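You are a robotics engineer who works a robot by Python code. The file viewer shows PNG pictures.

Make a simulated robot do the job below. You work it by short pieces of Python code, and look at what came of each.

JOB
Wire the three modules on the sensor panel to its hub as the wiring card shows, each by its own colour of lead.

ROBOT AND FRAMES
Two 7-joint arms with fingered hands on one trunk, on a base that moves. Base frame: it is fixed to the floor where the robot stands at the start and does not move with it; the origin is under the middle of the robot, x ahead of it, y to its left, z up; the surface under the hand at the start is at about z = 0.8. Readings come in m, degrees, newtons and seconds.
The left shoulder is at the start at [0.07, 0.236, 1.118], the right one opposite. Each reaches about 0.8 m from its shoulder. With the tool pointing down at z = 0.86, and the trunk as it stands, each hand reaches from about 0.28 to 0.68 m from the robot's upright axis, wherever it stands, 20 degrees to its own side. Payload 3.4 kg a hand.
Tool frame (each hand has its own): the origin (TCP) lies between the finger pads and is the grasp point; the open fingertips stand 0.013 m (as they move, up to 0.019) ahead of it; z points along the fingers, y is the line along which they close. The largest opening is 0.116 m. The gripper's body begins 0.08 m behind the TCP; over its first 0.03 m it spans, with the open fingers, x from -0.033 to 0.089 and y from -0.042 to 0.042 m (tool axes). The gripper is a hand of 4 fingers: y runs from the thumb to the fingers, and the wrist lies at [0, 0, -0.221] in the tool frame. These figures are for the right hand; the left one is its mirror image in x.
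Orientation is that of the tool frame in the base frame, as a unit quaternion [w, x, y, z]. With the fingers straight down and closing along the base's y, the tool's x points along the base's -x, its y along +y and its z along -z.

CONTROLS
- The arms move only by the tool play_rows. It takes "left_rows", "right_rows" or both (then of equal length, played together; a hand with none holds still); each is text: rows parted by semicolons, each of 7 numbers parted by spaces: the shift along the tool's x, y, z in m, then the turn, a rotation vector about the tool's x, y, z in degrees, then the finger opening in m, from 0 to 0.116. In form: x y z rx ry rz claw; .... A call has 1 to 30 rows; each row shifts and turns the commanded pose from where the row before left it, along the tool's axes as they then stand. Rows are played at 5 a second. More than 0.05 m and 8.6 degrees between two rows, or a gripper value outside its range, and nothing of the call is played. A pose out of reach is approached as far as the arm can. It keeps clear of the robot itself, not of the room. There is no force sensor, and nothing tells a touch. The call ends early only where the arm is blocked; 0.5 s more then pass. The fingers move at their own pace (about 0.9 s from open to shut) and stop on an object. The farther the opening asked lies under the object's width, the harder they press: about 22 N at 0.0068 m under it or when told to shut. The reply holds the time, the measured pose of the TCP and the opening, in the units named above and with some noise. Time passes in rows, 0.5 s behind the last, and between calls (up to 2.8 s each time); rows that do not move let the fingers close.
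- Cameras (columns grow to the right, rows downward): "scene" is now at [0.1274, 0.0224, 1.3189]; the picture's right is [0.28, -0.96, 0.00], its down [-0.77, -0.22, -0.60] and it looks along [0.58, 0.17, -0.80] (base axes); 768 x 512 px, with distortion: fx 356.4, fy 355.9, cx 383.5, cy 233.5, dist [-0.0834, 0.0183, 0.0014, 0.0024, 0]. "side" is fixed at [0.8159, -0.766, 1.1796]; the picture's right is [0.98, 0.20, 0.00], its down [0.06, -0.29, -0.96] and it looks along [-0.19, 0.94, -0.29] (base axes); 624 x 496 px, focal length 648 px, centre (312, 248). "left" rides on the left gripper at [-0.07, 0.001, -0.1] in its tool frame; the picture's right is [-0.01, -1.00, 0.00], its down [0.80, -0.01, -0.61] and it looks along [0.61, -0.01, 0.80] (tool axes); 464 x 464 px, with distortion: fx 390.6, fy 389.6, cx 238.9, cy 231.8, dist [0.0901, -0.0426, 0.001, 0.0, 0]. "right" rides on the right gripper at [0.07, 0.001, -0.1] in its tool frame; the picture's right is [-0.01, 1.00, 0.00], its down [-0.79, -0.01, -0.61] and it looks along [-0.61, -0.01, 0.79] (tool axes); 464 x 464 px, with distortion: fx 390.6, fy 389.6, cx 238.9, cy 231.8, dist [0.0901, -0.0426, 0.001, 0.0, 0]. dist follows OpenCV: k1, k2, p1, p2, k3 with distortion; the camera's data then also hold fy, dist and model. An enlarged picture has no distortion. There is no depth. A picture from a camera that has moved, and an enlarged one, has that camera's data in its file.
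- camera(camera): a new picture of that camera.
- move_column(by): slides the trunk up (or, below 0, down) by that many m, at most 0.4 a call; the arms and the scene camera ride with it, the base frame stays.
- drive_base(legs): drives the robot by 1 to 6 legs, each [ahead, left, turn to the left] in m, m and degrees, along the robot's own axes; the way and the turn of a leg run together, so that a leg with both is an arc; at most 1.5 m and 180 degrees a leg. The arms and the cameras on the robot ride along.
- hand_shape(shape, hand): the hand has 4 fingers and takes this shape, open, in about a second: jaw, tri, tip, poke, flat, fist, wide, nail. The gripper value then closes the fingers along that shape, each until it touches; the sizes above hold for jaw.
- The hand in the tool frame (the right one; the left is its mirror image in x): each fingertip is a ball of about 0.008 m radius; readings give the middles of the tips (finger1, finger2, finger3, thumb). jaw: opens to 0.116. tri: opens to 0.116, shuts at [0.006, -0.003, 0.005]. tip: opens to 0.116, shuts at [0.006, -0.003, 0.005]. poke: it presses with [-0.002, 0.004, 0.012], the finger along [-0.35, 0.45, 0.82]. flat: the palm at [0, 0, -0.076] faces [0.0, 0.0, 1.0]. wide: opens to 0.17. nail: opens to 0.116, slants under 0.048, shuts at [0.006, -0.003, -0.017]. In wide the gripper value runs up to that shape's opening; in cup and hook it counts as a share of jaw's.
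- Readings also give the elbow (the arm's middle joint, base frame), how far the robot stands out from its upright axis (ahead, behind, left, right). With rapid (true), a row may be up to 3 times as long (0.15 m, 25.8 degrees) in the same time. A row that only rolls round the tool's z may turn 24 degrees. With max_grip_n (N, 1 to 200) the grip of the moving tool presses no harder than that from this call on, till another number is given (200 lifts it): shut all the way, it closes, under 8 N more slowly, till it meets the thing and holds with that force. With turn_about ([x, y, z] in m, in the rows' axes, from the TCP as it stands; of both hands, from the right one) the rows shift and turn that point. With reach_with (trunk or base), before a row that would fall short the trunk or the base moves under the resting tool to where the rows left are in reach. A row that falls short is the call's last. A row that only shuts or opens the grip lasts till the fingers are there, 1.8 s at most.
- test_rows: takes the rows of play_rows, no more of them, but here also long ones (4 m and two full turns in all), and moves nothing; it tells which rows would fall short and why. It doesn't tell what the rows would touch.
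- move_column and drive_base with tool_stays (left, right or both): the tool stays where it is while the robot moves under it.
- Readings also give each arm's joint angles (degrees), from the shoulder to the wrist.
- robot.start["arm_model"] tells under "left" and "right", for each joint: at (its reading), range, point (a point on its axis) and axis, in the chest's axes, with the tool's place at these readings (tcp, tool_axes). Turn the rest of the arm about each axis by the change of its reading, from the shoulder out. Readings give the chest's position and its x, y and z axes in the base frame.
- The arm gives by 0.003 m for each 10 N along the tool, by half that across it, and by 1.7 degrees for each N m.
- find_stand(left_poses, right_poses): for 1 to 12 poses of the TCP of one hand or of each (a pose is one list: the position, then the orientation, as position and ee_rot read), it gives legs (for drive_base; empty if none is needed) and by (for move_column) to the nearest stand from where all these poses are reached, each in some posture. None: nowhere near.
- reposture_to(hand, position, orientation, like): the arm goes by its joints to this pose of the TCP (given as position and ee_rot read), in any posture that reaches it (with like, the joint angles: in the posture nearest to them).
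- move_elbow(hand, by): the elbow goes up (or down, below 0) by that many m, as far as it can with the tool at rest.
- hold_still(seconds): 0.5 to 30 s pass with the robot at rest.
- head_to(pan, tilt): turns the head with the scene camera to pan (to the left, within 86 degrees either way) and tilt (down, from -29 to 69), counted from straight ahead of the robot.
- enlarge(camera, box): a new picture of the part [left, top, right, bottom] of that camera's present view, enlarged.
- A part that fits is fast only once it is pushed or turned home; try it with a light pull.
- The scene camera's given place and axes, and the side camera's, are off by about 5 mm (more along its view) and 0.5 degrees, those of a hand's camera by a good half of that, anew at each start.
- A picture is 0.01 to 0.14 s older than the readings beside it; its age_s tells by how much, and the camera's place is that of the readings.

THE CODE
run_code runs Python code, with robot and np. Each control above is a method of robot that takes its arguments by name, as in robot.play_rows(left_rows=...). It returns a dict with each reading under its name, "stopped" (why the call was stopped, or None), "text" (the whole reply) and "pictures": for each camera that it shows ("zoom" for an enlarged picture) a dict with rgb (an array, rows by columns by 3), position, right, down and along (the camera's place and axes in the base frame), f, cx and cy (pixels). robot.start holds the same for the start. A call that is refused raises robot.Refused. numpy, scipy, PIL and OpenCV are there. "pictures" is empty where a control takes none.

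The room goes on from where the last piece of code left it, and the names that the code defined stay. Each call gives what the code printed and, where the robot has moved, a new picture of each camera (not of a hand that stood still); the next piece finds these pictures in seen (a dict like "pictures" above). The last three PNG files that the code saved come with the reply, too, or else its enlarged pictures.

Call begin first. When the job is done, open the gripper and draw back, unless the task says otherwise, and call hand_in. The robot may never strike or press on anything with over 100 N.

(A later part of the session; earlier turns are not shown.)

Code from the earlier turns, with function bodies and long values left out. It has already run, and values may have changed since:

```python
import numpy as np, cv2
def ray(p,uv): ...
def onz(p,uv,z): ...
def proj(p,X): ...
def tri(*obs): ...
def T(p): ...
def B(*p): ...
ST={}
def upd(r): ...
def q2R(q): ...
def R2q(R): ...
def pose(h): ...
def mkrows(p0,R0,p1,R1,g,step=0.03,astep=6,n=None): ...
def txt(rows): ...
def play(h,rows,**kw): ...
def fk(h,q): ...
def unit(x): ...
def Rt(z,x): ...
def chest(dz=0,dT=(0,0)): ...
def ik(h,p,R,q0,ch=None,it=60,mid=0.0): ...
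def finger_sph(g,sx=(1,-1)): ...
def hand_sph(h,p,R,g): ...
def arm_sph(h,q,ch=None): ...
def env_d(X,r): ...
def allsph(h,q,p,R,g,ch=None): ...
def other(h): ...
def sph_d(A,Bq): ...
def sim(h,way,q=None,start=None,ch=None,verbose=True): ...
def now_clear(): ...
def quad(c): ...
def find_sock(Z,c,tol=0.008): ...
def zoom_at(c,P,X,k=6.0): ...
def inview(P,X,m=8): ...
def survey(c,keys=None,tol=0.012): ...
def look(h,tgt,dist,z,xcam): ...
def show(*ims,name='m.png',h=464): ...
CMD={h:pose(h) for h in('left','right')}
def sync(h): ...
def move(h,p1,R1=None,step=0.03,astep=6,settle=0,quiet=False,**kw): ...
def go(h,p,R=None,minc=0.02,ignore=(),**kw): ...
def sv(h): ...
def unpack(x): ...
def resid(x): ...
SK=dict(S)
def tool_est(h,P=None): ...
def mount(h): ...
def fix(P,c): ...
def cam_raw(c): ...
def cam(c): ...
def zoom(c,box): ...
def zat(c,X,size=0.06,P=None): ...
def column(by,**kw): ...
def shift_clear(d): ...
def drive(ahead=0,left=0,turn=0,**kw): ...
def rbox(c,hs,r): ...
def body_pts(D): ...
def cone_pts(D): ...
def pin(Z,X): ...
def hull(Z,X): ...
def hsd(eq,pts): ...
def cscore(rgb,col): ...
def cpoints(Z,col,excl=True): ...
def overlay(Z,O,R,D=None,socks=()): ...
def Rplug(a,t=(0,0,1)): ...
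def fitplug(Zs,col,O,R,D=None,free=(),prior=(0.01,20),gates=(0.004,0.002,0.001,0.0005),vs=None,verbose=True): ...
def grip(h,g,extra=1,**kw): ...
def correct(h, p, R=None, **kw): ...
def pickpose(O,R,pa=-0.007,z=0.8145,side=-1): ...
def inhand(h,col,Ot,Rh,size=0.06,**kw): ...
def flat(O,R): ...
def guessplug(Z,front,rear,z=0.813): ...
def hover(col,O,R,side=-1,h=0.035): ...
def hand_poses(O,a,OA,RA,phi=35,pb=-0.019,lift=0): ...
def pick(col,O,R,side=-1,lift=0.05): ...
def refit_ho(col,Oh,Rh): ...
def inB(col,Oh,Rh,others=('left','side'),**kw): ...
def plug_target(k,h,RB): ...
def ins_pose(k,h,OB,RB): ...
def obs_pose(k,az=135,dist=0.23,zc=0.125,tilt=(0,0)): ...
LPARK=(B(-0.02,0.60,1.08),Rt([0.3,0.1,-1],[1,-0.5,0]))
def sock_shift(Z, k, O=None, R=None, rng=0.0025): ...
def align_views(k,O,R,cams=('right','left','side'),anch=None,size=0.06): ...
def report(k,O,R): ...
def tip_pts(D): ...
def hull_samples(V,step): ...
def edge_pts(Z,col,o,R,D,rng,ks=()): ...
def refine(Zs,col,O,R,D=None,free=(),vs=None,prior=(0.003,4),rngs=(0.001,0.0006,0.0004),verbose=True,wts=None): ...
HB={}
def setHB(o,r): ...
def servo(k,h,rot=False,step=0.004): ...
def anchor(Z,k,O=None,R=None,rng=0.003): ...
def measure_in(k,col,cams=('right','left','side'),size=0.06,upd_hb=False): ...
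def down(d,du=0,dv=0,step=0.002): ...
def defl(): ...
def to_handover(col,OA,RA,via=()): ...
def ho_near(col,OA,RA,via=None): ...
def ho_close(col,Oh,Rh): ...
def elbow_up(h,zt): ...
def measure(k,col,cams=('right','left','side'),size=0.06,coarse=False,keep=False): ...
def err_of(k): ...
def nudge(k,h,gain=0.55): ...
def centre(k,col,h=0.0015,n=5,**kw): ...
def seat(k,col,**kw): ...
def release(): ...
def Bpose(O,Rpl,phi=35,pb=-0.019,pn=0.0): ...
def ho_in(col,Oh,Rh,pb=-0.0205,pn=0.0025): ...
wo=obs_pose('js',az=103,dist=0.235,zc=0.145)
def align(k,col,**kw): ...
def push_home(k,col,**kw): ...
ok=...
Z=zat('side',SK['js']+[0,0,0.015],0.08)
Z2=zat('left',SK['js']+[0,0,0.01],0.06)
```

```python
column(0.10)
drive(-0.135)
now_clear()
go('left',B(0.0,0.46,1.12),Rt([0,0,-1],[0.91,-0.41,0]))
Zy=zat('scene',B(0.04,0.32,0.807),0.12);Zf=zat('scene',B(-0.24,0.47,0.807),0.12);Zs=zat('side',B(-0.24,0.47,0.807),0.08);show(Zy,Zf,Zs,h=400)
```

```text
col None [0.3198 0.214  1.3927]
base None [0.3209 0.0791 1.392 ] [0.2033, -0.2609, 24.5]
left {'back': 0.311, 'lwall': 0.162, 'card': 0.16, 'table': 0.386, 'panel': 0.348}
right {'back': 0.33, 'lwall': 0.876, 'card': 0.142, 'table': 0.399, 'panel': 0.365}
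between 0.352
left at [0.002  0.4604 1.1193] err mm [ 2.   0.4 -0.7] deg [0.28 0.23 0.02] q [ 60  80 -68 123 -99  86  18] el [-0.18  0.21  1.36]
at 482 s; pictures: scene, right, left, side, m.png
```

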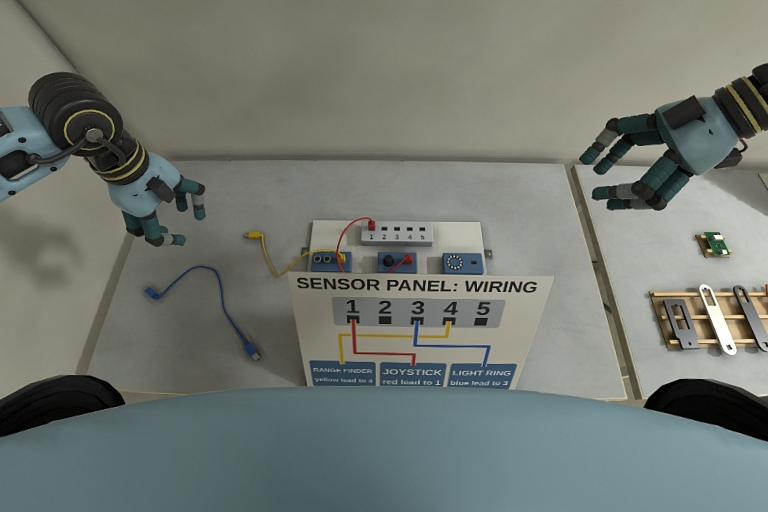

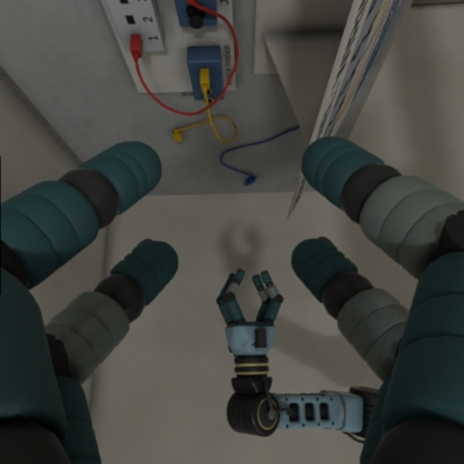

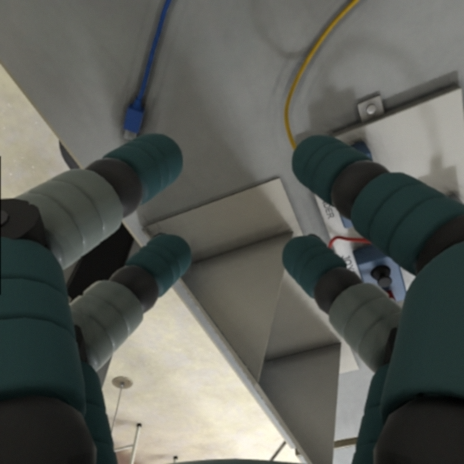

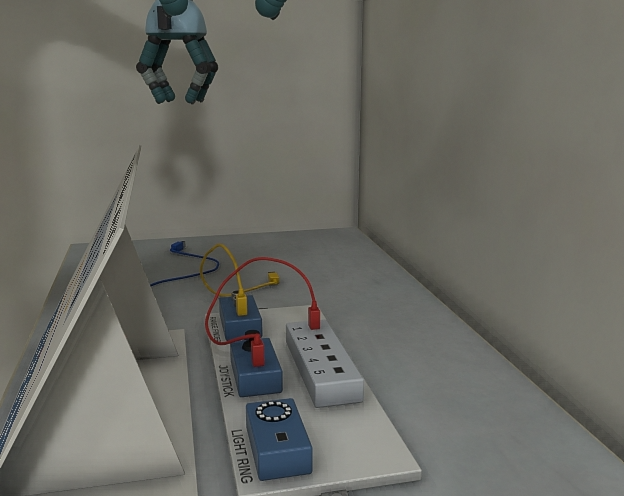

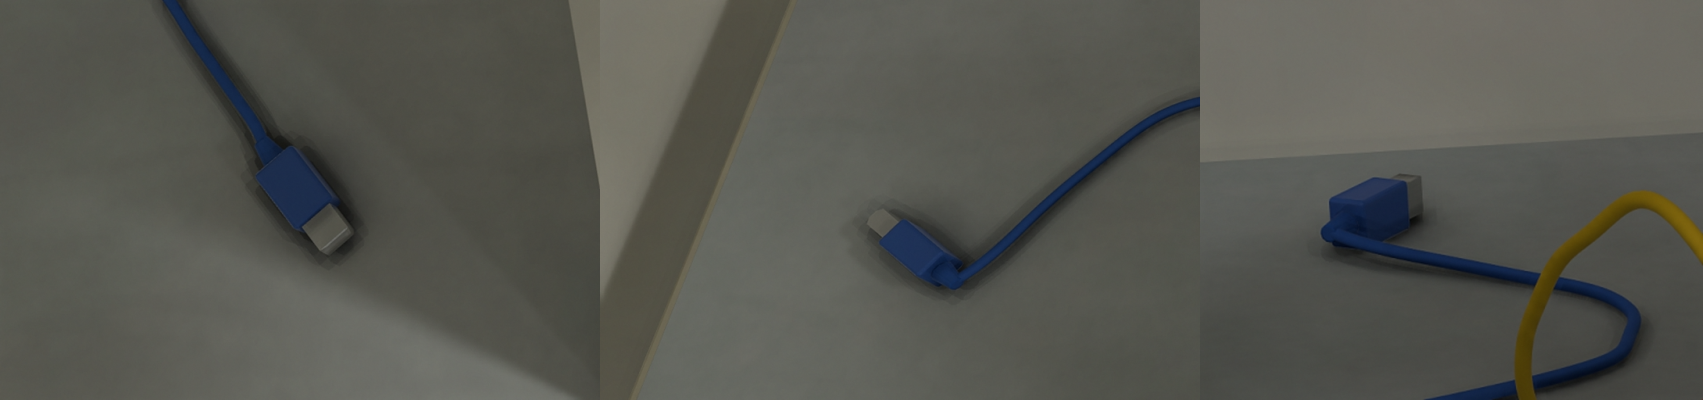

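```python
Op,Rp=guessplug(Zy,(405,273),(349,205))
Op,Rp,_,Zc=fitplug([Zy],'blue',Op,Rp,prior=(0.003,6));print(T(Op),T(Rp[:,0]),T(Rp[:,2]))
pg,Rg=pickpose(*flat(Op,Rp))
q,e,b=sim('left',[(pg+[0,0,0.15],Rg),(pg,Rg)]);assert e<0.003
go('left',pg+[0,0,0.15],Rg)
(Op,Rp),im=hover('blue',*flat(Op,Rp));now_clear()
OA,RA,im2=pick('blue',Op,Rp);print(OA,RA[:,0],RA[:,2],ST['left_gripper_width']);show(im,im2)
```

```text
fit n [81] rms mm 0.177 {} shifts mm [[0.0, -0.0]]
[0.0439 0.3138 0.8043] [ 0.7165 -0.6967  0.0361] [0.0621 0.1153 0.9914]
sim left err 0.0000 q [  28.   61.  -94.  106. -147.   49.   25.] {'back': 0.351, 'lwall': 0.133, 'card': 0.044, 'table': 0.001, 'panel': 0.14, 'other': 0.352}
left at [0.0542 0.3077 0.9661] err mm [1.6 2.3 1.6] deg [0.09 0.13 0.1 ] q [  35   81  -87  138 -137   65   23] el [-0.18  0.19  1.33]
left at [0.0532 0.3041 0.8523] err mm [ 0.7 -1.4  2.8] deg [-0.13  0.09  0.17] q [  30   66  -94  115 -146   54   26] el [-0.16  0.21  1.27]
fit n [277] rms mm 0.086 {} shifts mm [[0.0, -0.0]]
plug [0.0437 0.3123 0.8067] a [ 0.7053 -0.7083 -0.03  ] t [ 0.0204 -0.022   0.9996]
left {'back': 0.482, 'lwall': 0.165, 'card': 0.045, 'table': 0.039, 'panel': 0.148}
right {'back': 0.332, 'lwall': 0.876, 'card': 0.142, 'table': 0.399, 'panel': 0.365}
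between 0.352
left now [0.0527 0.3045 0.8282] off mm [ 0.5  0.7 -2.3] deg [ 0.1  -0.01 -0.08]
left now [0.053  0.3045 0.8182] off mm [ 0.8  0.7 -0.3] deg None
left width 0.0154 [[-0.0189, 0.016, 0.0054], [0.0189, 0.0161, 0.0044], [0.0188, -0.0161, 0.005], [-0.0193, -0.0167, 0.0051]]
left width 0.0122 [[-0.0194, 0.014, 0.0035], [0.0192, 0.0058, 0.0006], [0.0191, -0.0053, 0.0012], [-0.0186, -0.0126, 0.0042]]
left at [0.0536 0.3014 0.866 ] err mm [ 2.9 -3.1  1.7] deg [-0.01  0.15 -0.05] q [  29   69  -92  118 -146   54   24] el [-0.16  0.2   1.28]
fit n [196] rms mm 0.081 {} shifts mm [[0.0, -0.0]]
[-0.0109  0.001   0.0083] [0.9999 0.0099 0.0123] [ 0.0121  0.0196 -0.9997] 0.0123
at 493 s; pictures: scene, left, side, m.png
```

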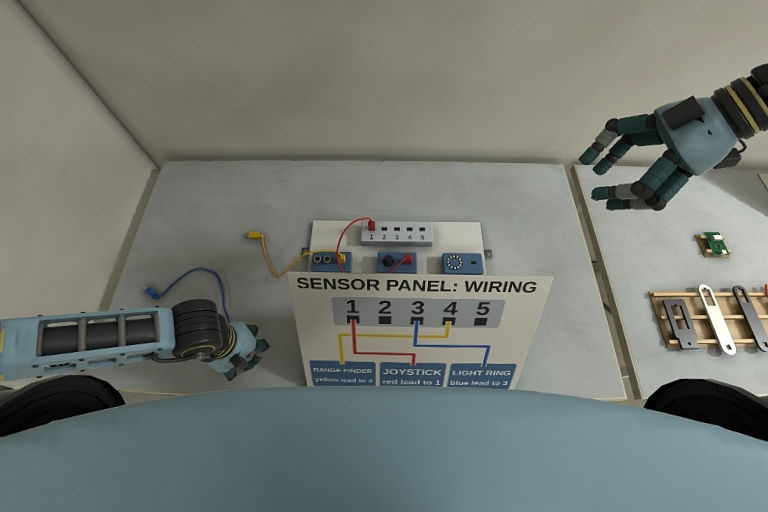

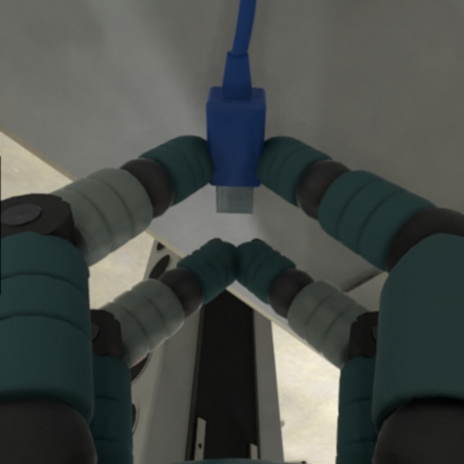

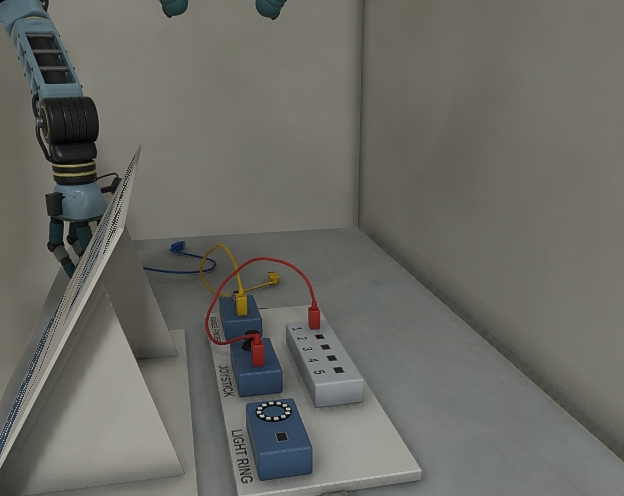

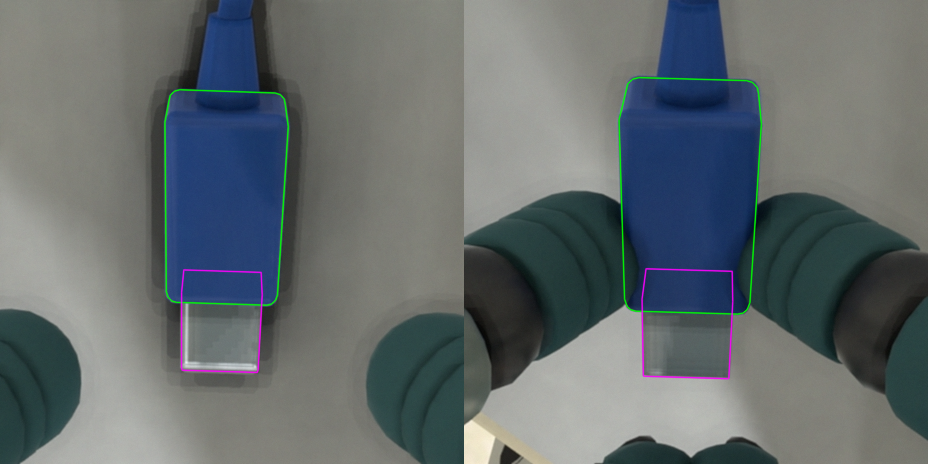

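```python
go('left',B(0.0,0.38,1.0),step=0.015)
go('left',B(-0.07,0.46,1.15),Rt([0,0,-1],[1,-0.3,0]),step=0.015)
drive(0.125)
elbow_up('left',1.40)
go('left',B(-0.08,0.62,1.26),Rt([0,0,-1],[1,0,0]),step=0.012,settle=3)
go('left',B(-0.03,0.73,1.26),step=0.008,settle=5);now_clear()
upd(robot.hold_still(seconds=3))
Z=zoom('side',[250,150,450,310])
```

```text
left at [0.0027 0.3786 0.9982] err mm [ 2.7 -1.4 -1.8] deg [-0.01  0.15 -0.05] q [  43   85  -80  129 -118   65    4] el [-0.19  0.18  1.36]
left at [-0.0676  0.4579  1.1488] err mm [ 2.4 -2.1 -1.2] deg [ 0.05 -0.1  -0.16] q [ 58  89 -62 118 -92  86  12] el [-0.19  0.18  1.39]
base None [0.3208 0.1973 1.3927] [0.3109, -0.2113, 25.0]
left at [-0.0798  0.6228  1.2591] err mm [ 0.2  2.8 -0.9] deg [-0.22  0.13 -0.16] q [ 70  76 -52 104 -90 110  25] el [-0.17  0.35  1.38]
left at [-0.0302  0.7326  1.2614] err mm [-0.2  2.6  1.4] deg [0.1  0.06 0.19] q [ 85  52 -66  78 -98 109  24] el [-0.12  0.45  1.39]
left {'back': 0.073, 'lwall': 0.202, 'card': 0.3, 'table': 0.448, 'panel': 0.438}
right {'back': 0.21, 'lwall': 0.876, 'card': 0.205, 'table': 0.399, 'panel': 0.365}
between 0.352
at 512 s; pictures: scene, right, left, side, 1124_zoom.png
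```

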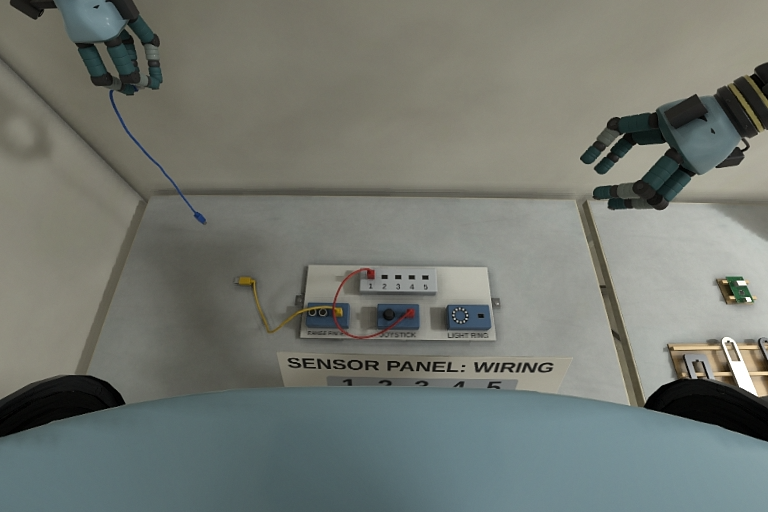

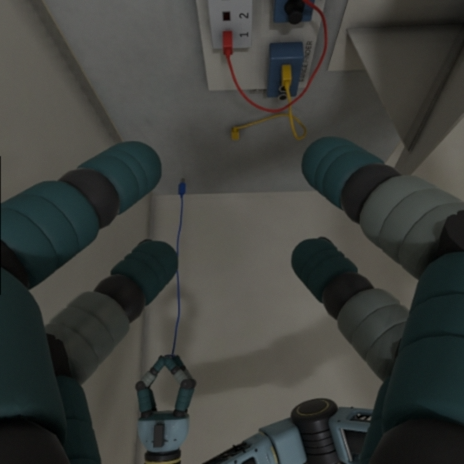

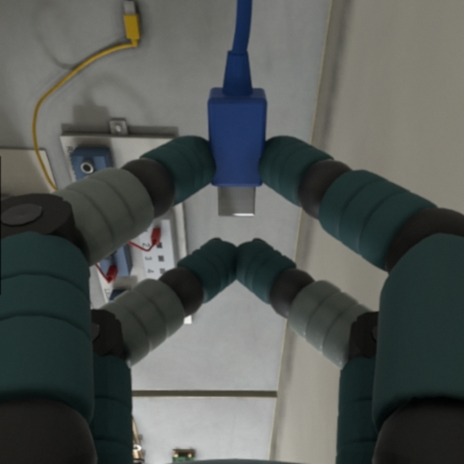

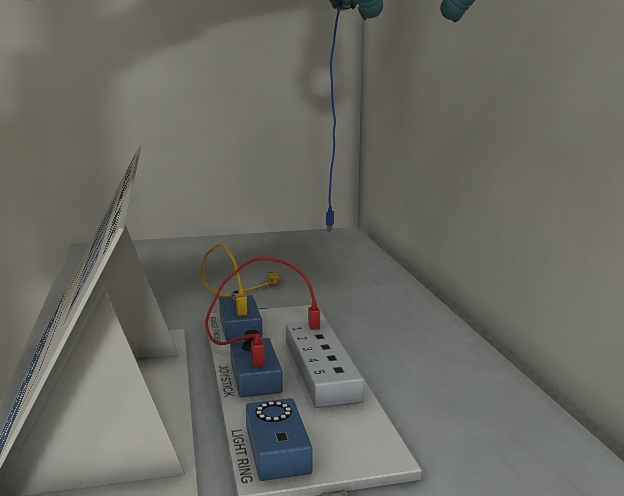

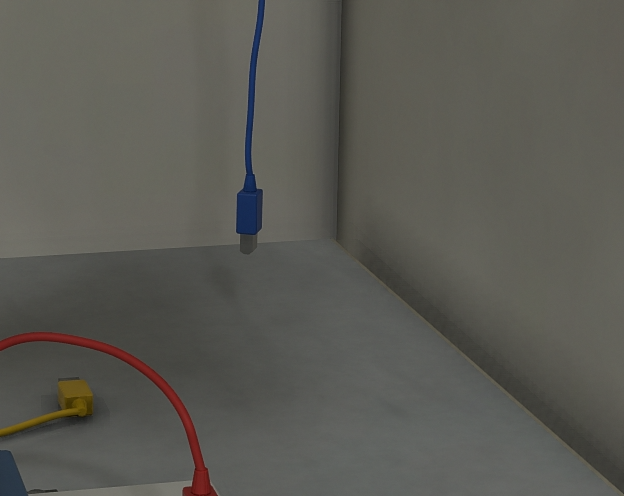

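```python
X,res=tri((cam('scene'),(201,219)),(cam('side'),(330,217)),(cam('right'),(182,189)));print(T(X),res)
def fit_hang(X):
    Zs=[zat(c,X,0.07) for c in('side','scene','right')];best=[]
    for yaw in (0,45,90,135):
        R0=Rplug([0,0,-1],[np.cos(np.radians(yaw)),np.sin(np.radians(yaw)),0])
        o,r,_,Zc=fitplug(Zs,'blue',X-[0,0,0.013],R0,vs=[0.001,0.003,0.002],prior=(0.005,30),gates=(0.005,0.003,0.0015),verbose=False)
        print(yaw,'->',round(np.degrees(np.arctan2(T(r[:,2])[1],T(r[:,2])[0]))%180),end=' ')
        o,r,_,Zc=refine(Zc,'blue',o,r,vs=[0.001]*3,prior=(0.003,20),rngs=(0.0015,0.001));best.append((o,r,Zc));print('   t az',round(np.degrees(np.arctan2(T(r[:,2])[1],T(r[:,2])[0]))%180),T(o))
    return best,Zs
best,Zs=fit_hang(X);show(*[overlay(z,None,None) for z in Zs])
```

```text
[-0.1102  0.7263  0.8815] [0.0023, 0.0016, 0.0011]
0 -> 166 refine n [(49, 18), (19, 9), (30, 11)] med mm 0.171 {} shifts [[0.23, 0.11], [-0.53, 0.19], [-0.11, -0.19]]
   t az 166 [-0.1102  0.7275  0.8676]
45 -> 62 refine n [(50, 23), (41, 11), (30, 13)] med mm 0.057 {} shifts [[-0.17, -0.44], [0.65, -0.09], [0.34, 0.25]]
   t az 60 [-0.1305  0.7334  0.8595]
90 -> 87 refine n [(47, 20), (19, 3), (19, 8)] med mm 0.053 {} shifts [[-0.18, -0.16], [-0.05, 0.15], [-0.3, -0.12]]
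   t az 89 [-0.1076  0.7268  0.8673]
135 -> 137 refine n [(30, 14), (31, 5), (18, 7)] med mm 0.086 {} shifts [[-0.17, 0.29], [0.17, -0.37], [0.16, 0.1]]
   t az 136 [-0.1114  0.7264  0.8673]
at 513 s; pictures: m.png
```

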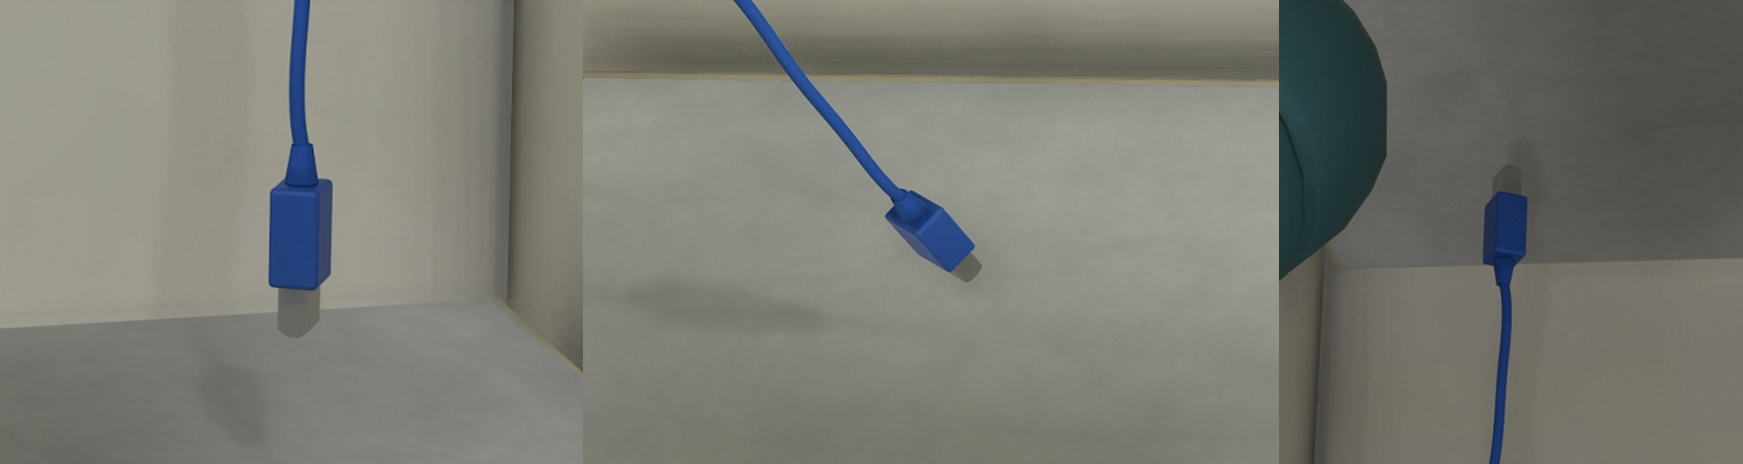

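```python
go('left',B(0.0,0.69,1.24),step=0.005,settle=8)
go('left',B(0.0,0.69,1.205),step=0.005,settle=3);a=zat('side',B(-0.08,0.69,0.82),0.12)
go('left',B(0.03,0.745,1.185),step=0.005,settle=1);b=zat('side',B(-0.07,0.71,0.82),0.12)
go('left',B(0.06,0.765,1.16),step=0.005,settle=3);c=zat('side',B(-0.06,0.72,0.82),0.12)
show(a,b,c)
```

```text
left at [-0.001  0.692  1.241] err mm [-1.  2.  1.] deg [0.1  0.06 0.19] q [ 81  59 -67  94 -94 105  34] el [-0.14  0.43  1.38]
left at [-0.0002  0.6931  1.2055] err mm [-0.2  3.1  0.5] deg [0.1  0.06 0.19] q [ 78  60 -69  95 -96 101  33] el [-0.14  0.42  1.37]
left at [0.0279 0.7475 1.1869] err mm [-2.1  2.5  1.9] deg [0.   0.   0.19] q [  79   47  -71   79 -100   99   30] el [-0.1   0.47  1.37]
left at [0.0591 0.7683 1.1606] err mm [-0.9  3.3  0.6] deg [0.13 0.22 0.25] q [  78   40  -72   73 -102   96   31] el [-0.07  0.48  1.36]
at 526 s; pictures: scene, left, side, m.png
```

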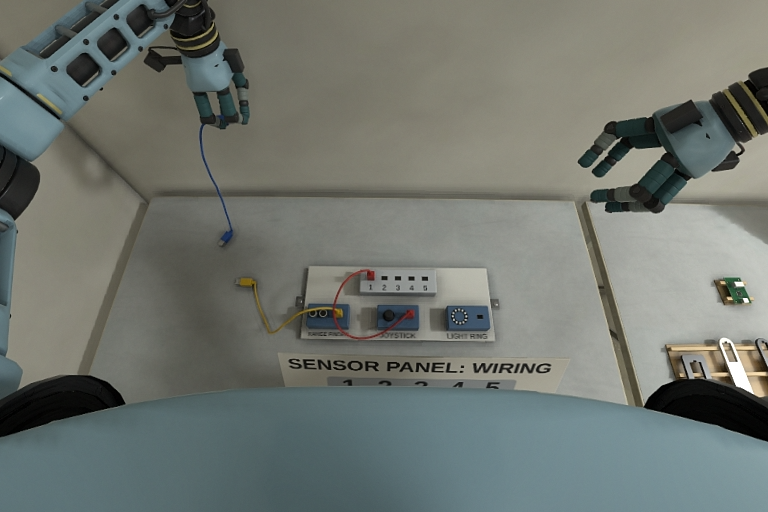

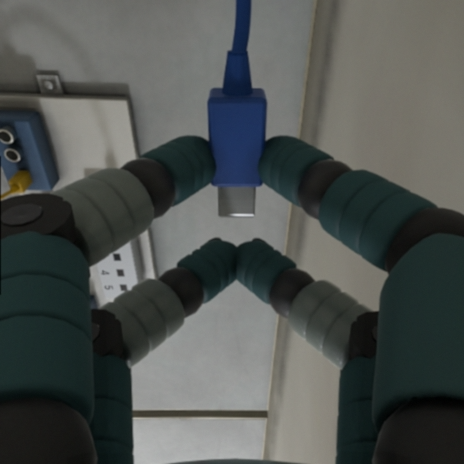

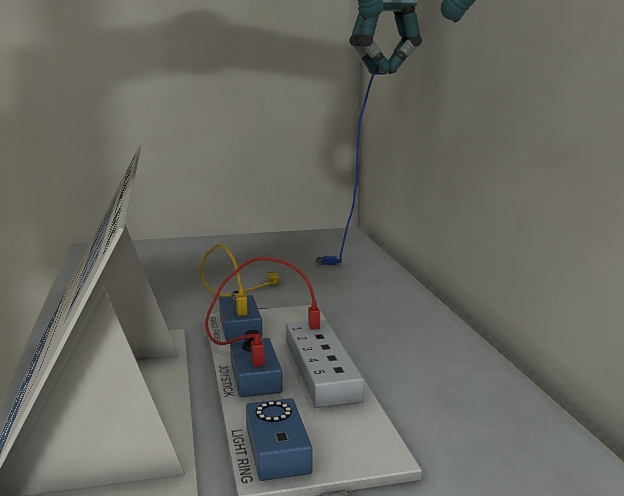

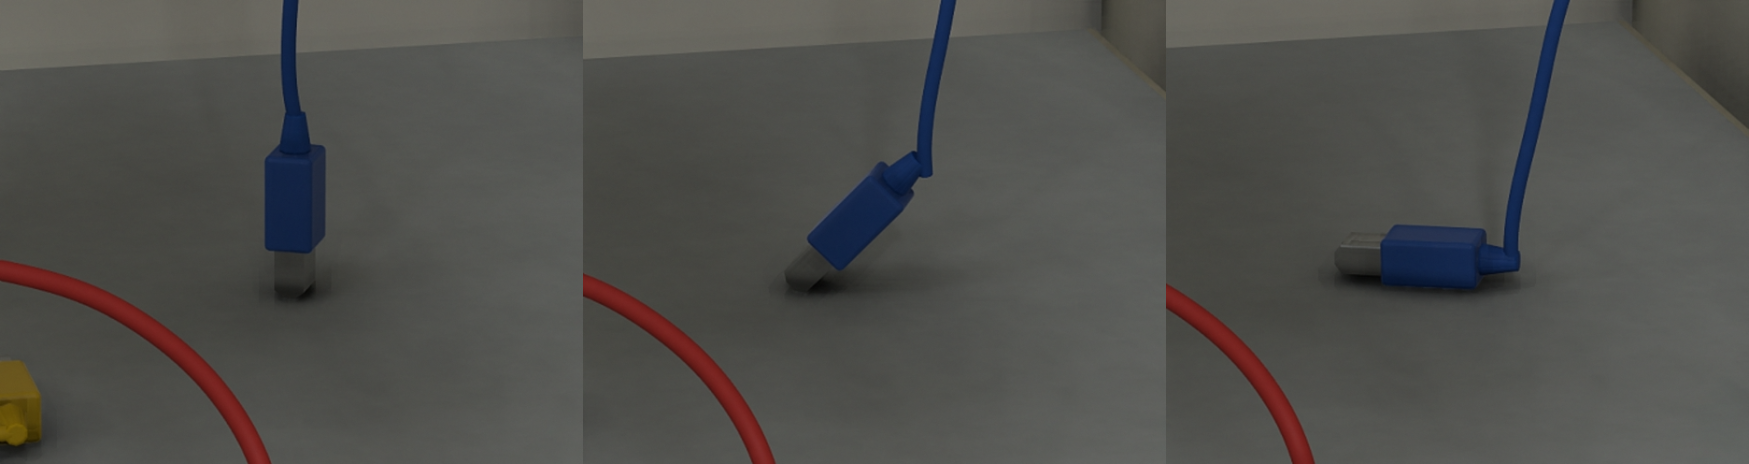

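```python
go('left',B(0.2,0.755,1.09),step=0.008)
column(-0.085,tool_stays='left')
go('left',B(0.36,0.745,1.07),step=0.008,settle=2)
a=zat('scene',B(0.05,0.70,0.81),0.25)
go('left',B(0.18,0.72,1.03),step=0.012)
HO=dict(O=(0.17,0.69,1.03),a=(-0.5,0.87),lift=-0.5)
to_handover('blue',OA,RA)
print(T(ST['chest position']))
Oh,Rh=ho_near('blue',OA,RA,via=[(B(0.42,0.63,1.17),Rt([-0.4,0.1,-1],[0.5,1,0.]))])
Oh,Rh,ims=refit_ho('blue',Oh,Rh);show(*ims);show(a,name='m1.png')
```

```text
left at [0.2001 0.7583 1.0904] err mm [0.1 3.3 0.4] deg [0.13 0.22 0.25] q [  72   22  -77   69 -108   90   45] el [0.   0.52 1.32]
col None [0.3204 0.2025 1.3149]
left at [0.3601 0.7451 1.0698] err mm [ 0.1  0.1 -0.2] deg [ 0.   -0.    0.06] q [  81   -5  -78   49 -105   94   52] el [0.13 0.53 1.28]
left at [0.1791 0.72   1.0295] err mm [-0.9  0.  -0.5] deg [-0.39 -0.25 -0.1 ] q [  73   32  -77   84 -104   92   51] el [-0.04  0.5   1.25]
left at [0.1575 0.6931 1.0247] err mm [-0.7 -0.7  0.7] deg [ 0.06 -0.31 -0.33] q [  6  50 -32  92 -20  41  89] el [-0.12  0.31  1.13]
[0.3201 0.2006 1.3112]
fit n [193] rms mm 0.062 {} shifts mm [[-0.0, -0.0]]
[-0.0105  0.0008  0.0087] [ 0.9961  0.0107 -0.0871] [-0.0871 -0.0037 -0.9962]
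gap 0.004
right width 0.0348 [[0.0184, 0.0251, 0.0041], [-0.0187, 0.0244, 0.0043], [-0.0187, -0.0251, 0.0048], [0.018, -0.0265, 0.0048]]
right at [0.4188 0.6317 1.172 ] err mm [-1.2  1.7  2. ] deg [-0.05  0.17 -0.02] q [103  55 -92 118 -75  72  -1] el [0.76 0.45 1.36]
right at [0.2076 0.6378 1.0844] err mm [ 0.6  0.1 -1.1] deg [ 0.23 -0.09 -0.03] q [ 101    9 -104  104 -110   61  -21] el [0.57 0.54 1.36]
fit n [128, 186, 79] rms mm 0.084 {} shifts mm [[0.4, -0.3], [3.2, 0.4], [1.1, 4.1]]
moved mm [1.7 2.7 0.5] deg [0.3 0.6 0. ]
at 558 s; pictures: scene, right, left, side, m.png, m1.png
```

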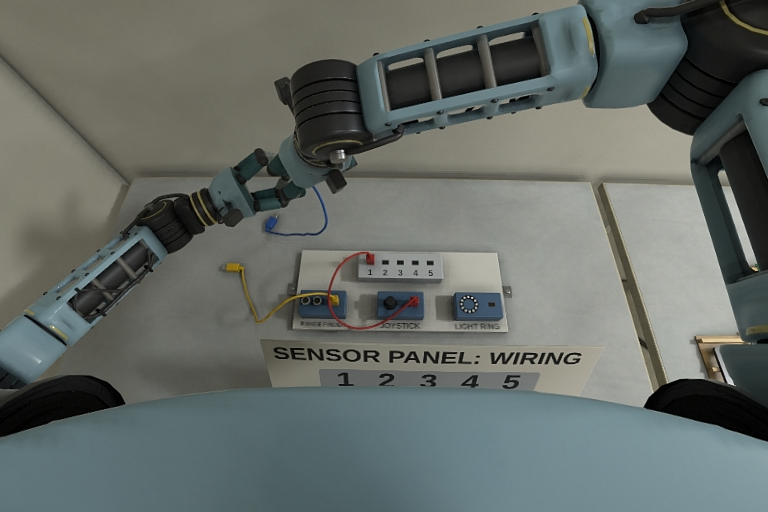

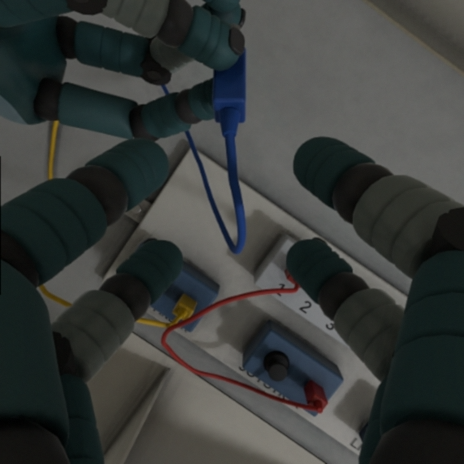

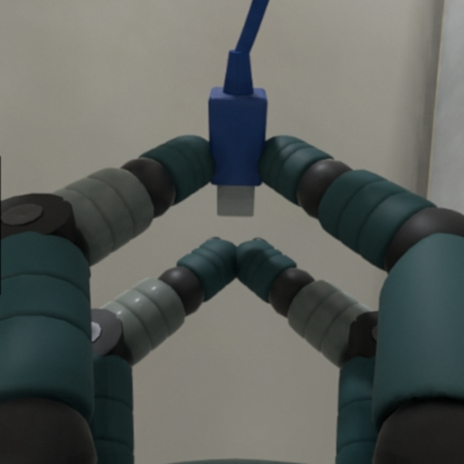

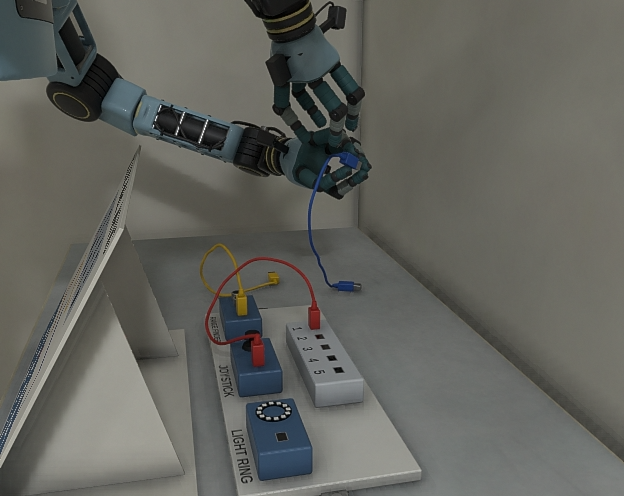

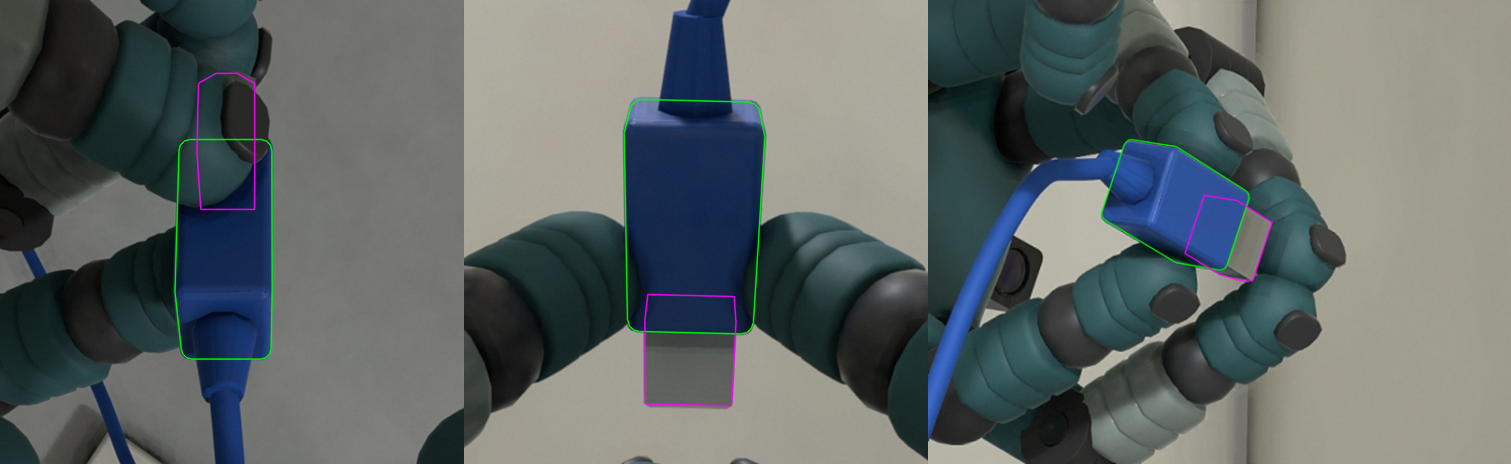

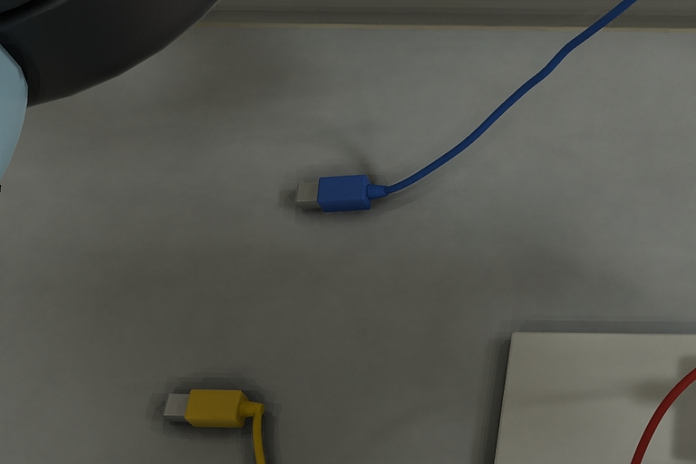

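```python
Oh,Rh,ims=ho_in('blue',Oh,Rh,pb=-0.020,pn=0.002)
ims2=ho_close('blue',Oh,Rh);show(ims[-1],*ims2)
go('left',B(-0.01,0.65,1.08));go('left',B(-0.02,0.63,1.09),LPARK[1])
wi=ins_pose('h3',0.015,HB['O'],HB['R'])
go('right',B(0.24,0.68,1.02),wi[1],step=0.012,astep=5,settle=1)
elbow_up('right',1.27)
go('right',B(0.335,0.64,0.97),step=0.01,settle=1);now_clear()
```

```text
right now [0.196  0.6507 1.0598] off mm [-1.2  2.   1.6] deg [-0.06  0.13  0.3 ]
fit n [128, 179, 47] rms mm 0.086 {} shifts mm [[0.3, -0.2], [2.2, 0.7], [1.7, 3.1]]
moved mm [ 0.6 -1.  -0. ] deg [-0.6  0.1 -0. ]
right now [0.1903 0.6575 1.0351] off mm [ 0.9 -2.  -0.9] deg None
right now [0.1888 0.6623 1.0331] off mm [0.5 1.3 0.6] deg None
right width 0.0163 [[0.019, 0.0158, 0.0044], [-0.0183, 0.0161, 0.0041], [-0.0191, -0.0161, 0.005], [0.0185, -0.0175, 0.0051]]
right width 0.0097 [[0.0196, 0.0112, 0.0047], [-0.0184, 0.0055, 0.0017], [-0.0192, -0.0053, 0.0007], [0.019, -0.0118, 0.0034]]
left width 0.0398 [[-0.019, 0.0281, 0.0037], [0.019, 0.0278, 0.0045], [0.0181, -0.0275, 0.0047], [-0.0196, -0.0273, 0.0037]]
left at [0.1311 0.6779 1.0229] err mm [-1.4 -0.4 -0.8] deg [-0.08 -0.47 -0.32] q [  0  54 -28  93 -18  44  88] el [-0.13  0.29  1.14]
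left at [0.0812 0.6491 1.023 ] err mm [0.2 1.8 0.1] deg [-0.2  -0.46 -0.18] q [-10  60 -20  93 -12  51  84] el [-0.15  0.27  1.16]
fit n [202, 149] rms mm 0.188 {} shifts mm [[0.0, -0.0], [1.7, -0.4]]
refine n [(115, 38), (67, 46)] med mm 0.034 {} shifts [[0.0, -0.0], [0.24, -1.34]]
OB [ 0.0276 -0.0006  0.0179] a [ 0.5861 -0.0252  0.8099] t [-0.0275 -0.9996 -0.0113] pinch in plug [-16.3  -1.2  -0.3]
left at [-0.0137  0.6534  1.076 ] err mm [-3.7  3.4 -4. ] deg [-0.19 -0.38 -0.24] q [-14  72 -11  87  -3  63  88] el [-0.17  0.27  1.21]
left at [-0.0201  0.632   1.0891] err mm [-0.1  2.  -0.9] deg [-0.26 -0.51 -0.31] q [ 32  78 -27 110 -85  86  -4] el [-0.18  0.32  1.26]
right at [0.2403 0.6818 1.021 ] err mm [0.3 1.8 1. ] deg [ 0.28 -0.1  -0.24] q [ 76  22 -91  86 -83  51  58] el [0.63 0.53 1.25]
elbow right None [0.6271 0.5312 1.2687]
right at [0.3352 0.6409 0.9704] err mm [0.2 0.9 0.4] deg [ 0.33 -0.1  -0.09] q [  79   40 -105  101  -79   40   52] el [0.71 0.49 1.26]
left {'back': 0.168, 'lwall': 0.136, 'card': 0.231, 'table': 0.266, 'panel': 0.272}
right {'back': 0.165, 'lwall': 0.687, 'card': 0.155, 'table': 0.147, 'panel': 0.105}
between 0.313
at 588 s; pictures: scene, right, left, side, m.png
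```

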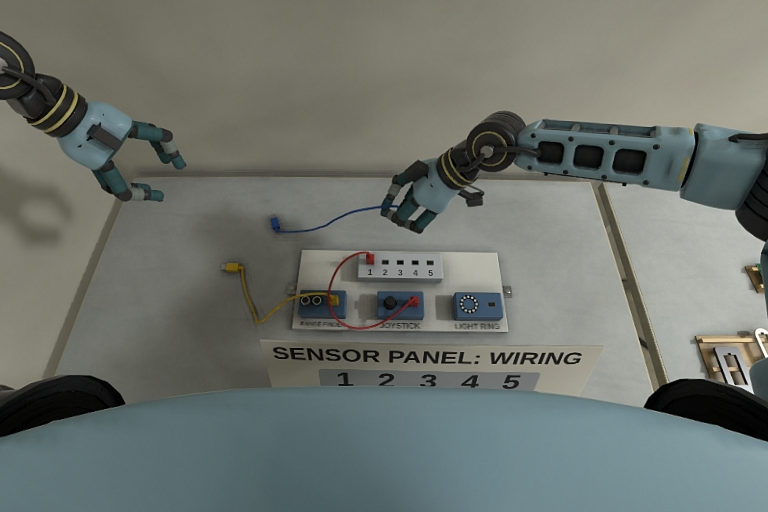

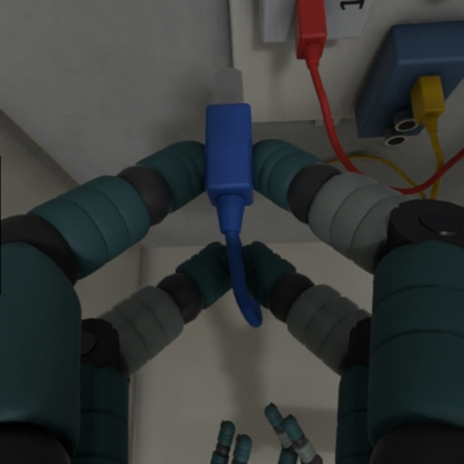

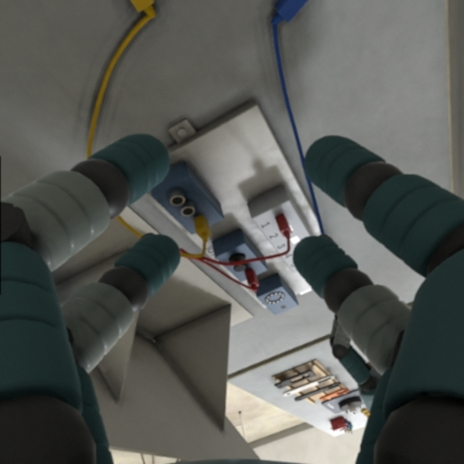

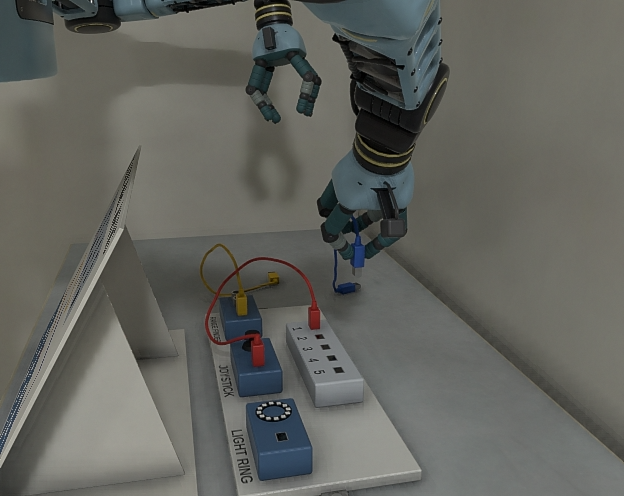

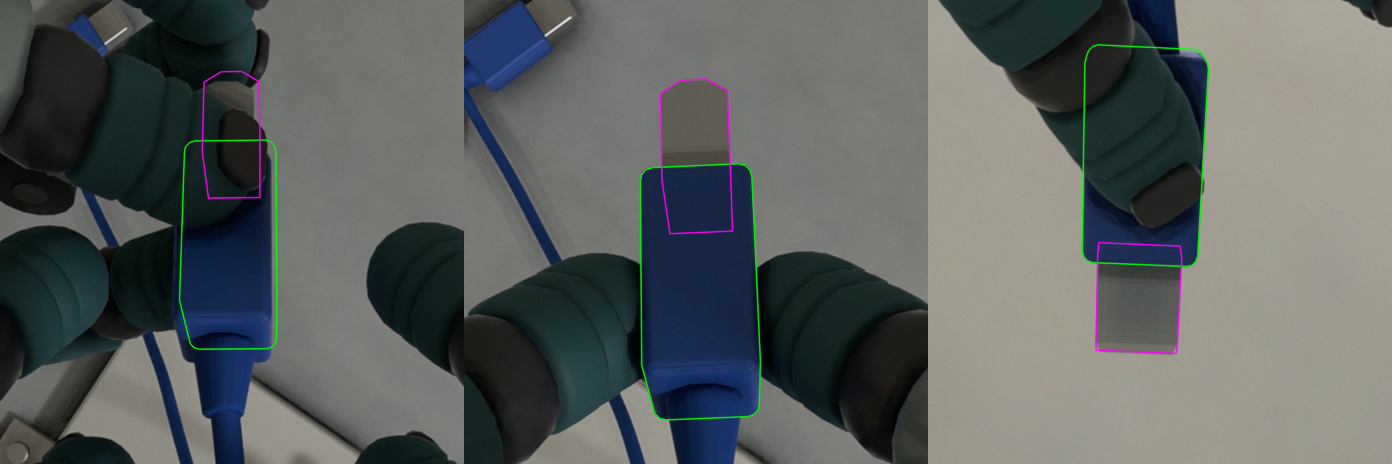

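```python
go('right',wi[0]+[0,0,0.03],wi[1],step=0.01)
go('right',*wi,step=0.01,minc=0.015,settle=1)
wo=obs_pose('h3',az=108,dist=0.205,zc=0.13);print(T(wo[0]))
grip('left',0.116)
go('left',wo[0]+B(-0.10,-0.01,0.18),wo[1]);go('left',wo[0]+[0,0,0.10],wo[1]);go('left',*wo,settle=2);now_clear()
print(align('h3','blue'))
```

```text
right at [0.3365 0.6025 0.9316] err mm [-1.6  0.3  0.2] deg [ 0.33 -0.1  -0.09] q [  76   42 -109  105  -88   34   56] el [0.71 0.48 1.25]
right at [0.3386 0.6043 0.9023] err mm [0.5 2.  0.9] deg [ 0.33 -0.1  -0.09] q [  72   40 -110  101  -87   31   53] el [0.7  0.48 1.23]
[0.3091 0.7289 0.8725]
left width 0.1158 [[-0.0185, 0.0657, 0.0049], [0.0191, 0.0665, 0.0044], [0.0185, -0.0665, 0.0044], [-0.0192, -0.066, 0.0043]]
left at [0.2067 0.723  1.0508] err mm [-2.4  4.1 -1.7] deg [-0.36 -0.21 -0.2 ] q [  65   23  -61   82 -116  103  -23] el [-0.    0.51  1.22]
left at [0.3087 0.7297 0.9698] err mm [-0.3  0.8 -2.7] deg [-0.47 -0.2  -0.2 ] q [  63    4  -69   60 -122   92  -22] el [0.09 0.51 1.2 ]
left at [0.3119 0.7287 0.8713] err mm [ 2.8 -0.2 -1.2] deg [-0.36 -0.21 -0.2 ] q [  58   -3  -74   43 -124   78  -28] el [0.12 0.5  1.18]
left {'back': 0.037, 'lwall': 0.404, 'card': 0.088, 'table': 0.058, 'panel': 0.053}
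right {'back': 0.2, 'lwall': 0.691, 'card': 0.113, 'table': 0.078, 'panel': 0.036}
between 0.037
   right h3 shift mm [-0.64  0.58] score 0.3 [14, 14, 14, 14]
   left h3 shift mm [ 0.18 -0.81] score 0.3 [14, 14, 14, 14]
   side h3 shift mm [0.05 0.07] score 0.29 [14, 14, 14, 14]
refine n [(96, 40), (38, 45), (64, 37)] med mm 0.056 {} shifts [[0.0, -0.01], [-0.07, 0.01], [0.04, 0.0]]
tip-socket mm (u,v,z) [ 3.35  0.87 15.5 ] lean deg (tip toward u,v) [ 2.2 -2.3] yaw -0.1
   right h3 shift mm [ 0.01 -0.04] score 0.3 [14, 14, 14, 14]
   left h3 shift mm [ 0.14 -0.77] score 0.29 [14, 14, 14, 14]
   side h3 shift mm [0.05 0.07] score 0.26 [14, 14, 14, 14]
refine n [(96, 41), (55, 46), (62, 30)] med mm 0.045 {} shifts [[-0.02, -0.04], [-0.05, 0.02], [0.01, -0.02]]
tip-socket mm (u,v,z) [-2.55  1.19 12.45] lean deg (tip toward u,v) [-0.6  1.3] yaw 0.8
   right h3 shift mm [-0.03  0.23] score 0.29 [12, 14, 11, 0]
refine n [(98, 41), (61, 31), (71, 33)] med mm 0.039 {} shifts [[-0.02, -0.11], [-0.07, 0.01], [0.0, -0.09]]
tip-socket mm (u,v,z) [-1.57 -0.05  4.46] lean deg (tip toward u,v) [-0.8  1.4] yaw 0.7
   right h3 shift mm [-0.54 -0.34] score 0.3 [14, 14, 3, 0]
refine n [(99, 41), (63, 47), (71, 34)] med mm 0.042 {} shifts [[-0.04, -0.13], [-0.1, 0.05], [0.02, -0.07]]
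tip-socket mm (u,v,z) [-0.77  0.34  1.38] lean deg (tip toward u,v) [-0.7  1.3] yaw 0.8
   right h3 shift mm [-0.55 -0.35] score 0.3 [14, 14, 5, 0]
refine n [(100, 42), (67, 48), (70, 34)] med mm 0.041 {} shifts [[-0.03, -0.13], [-0.09, 0.05], [0.03, -0.08]]
tip-socket mm (u,v,z) [-0.87  0.26  1.37] lean deg (tip toward u,v) [-0.7  1.3] yaw 0.8
   right h3 shift mm [-0.09 -0.81] score 0.29 [1, 6, 4, 0]
refine n [(101, 42), (67, 48), (70, 34)] med mm 0.042 {} shifts [[0.0, -0.11], [-0.12, 0.05], [0.07, -0.05]]
tip-socket mm (u,v,z) [ 0.21 -0.19  1.18] lean deg (tip toward u,v) [-0.7  1.3] yaw 0.8
True
at 605 s; pictures: scene, right, left, side, m1.png, m2.png
```

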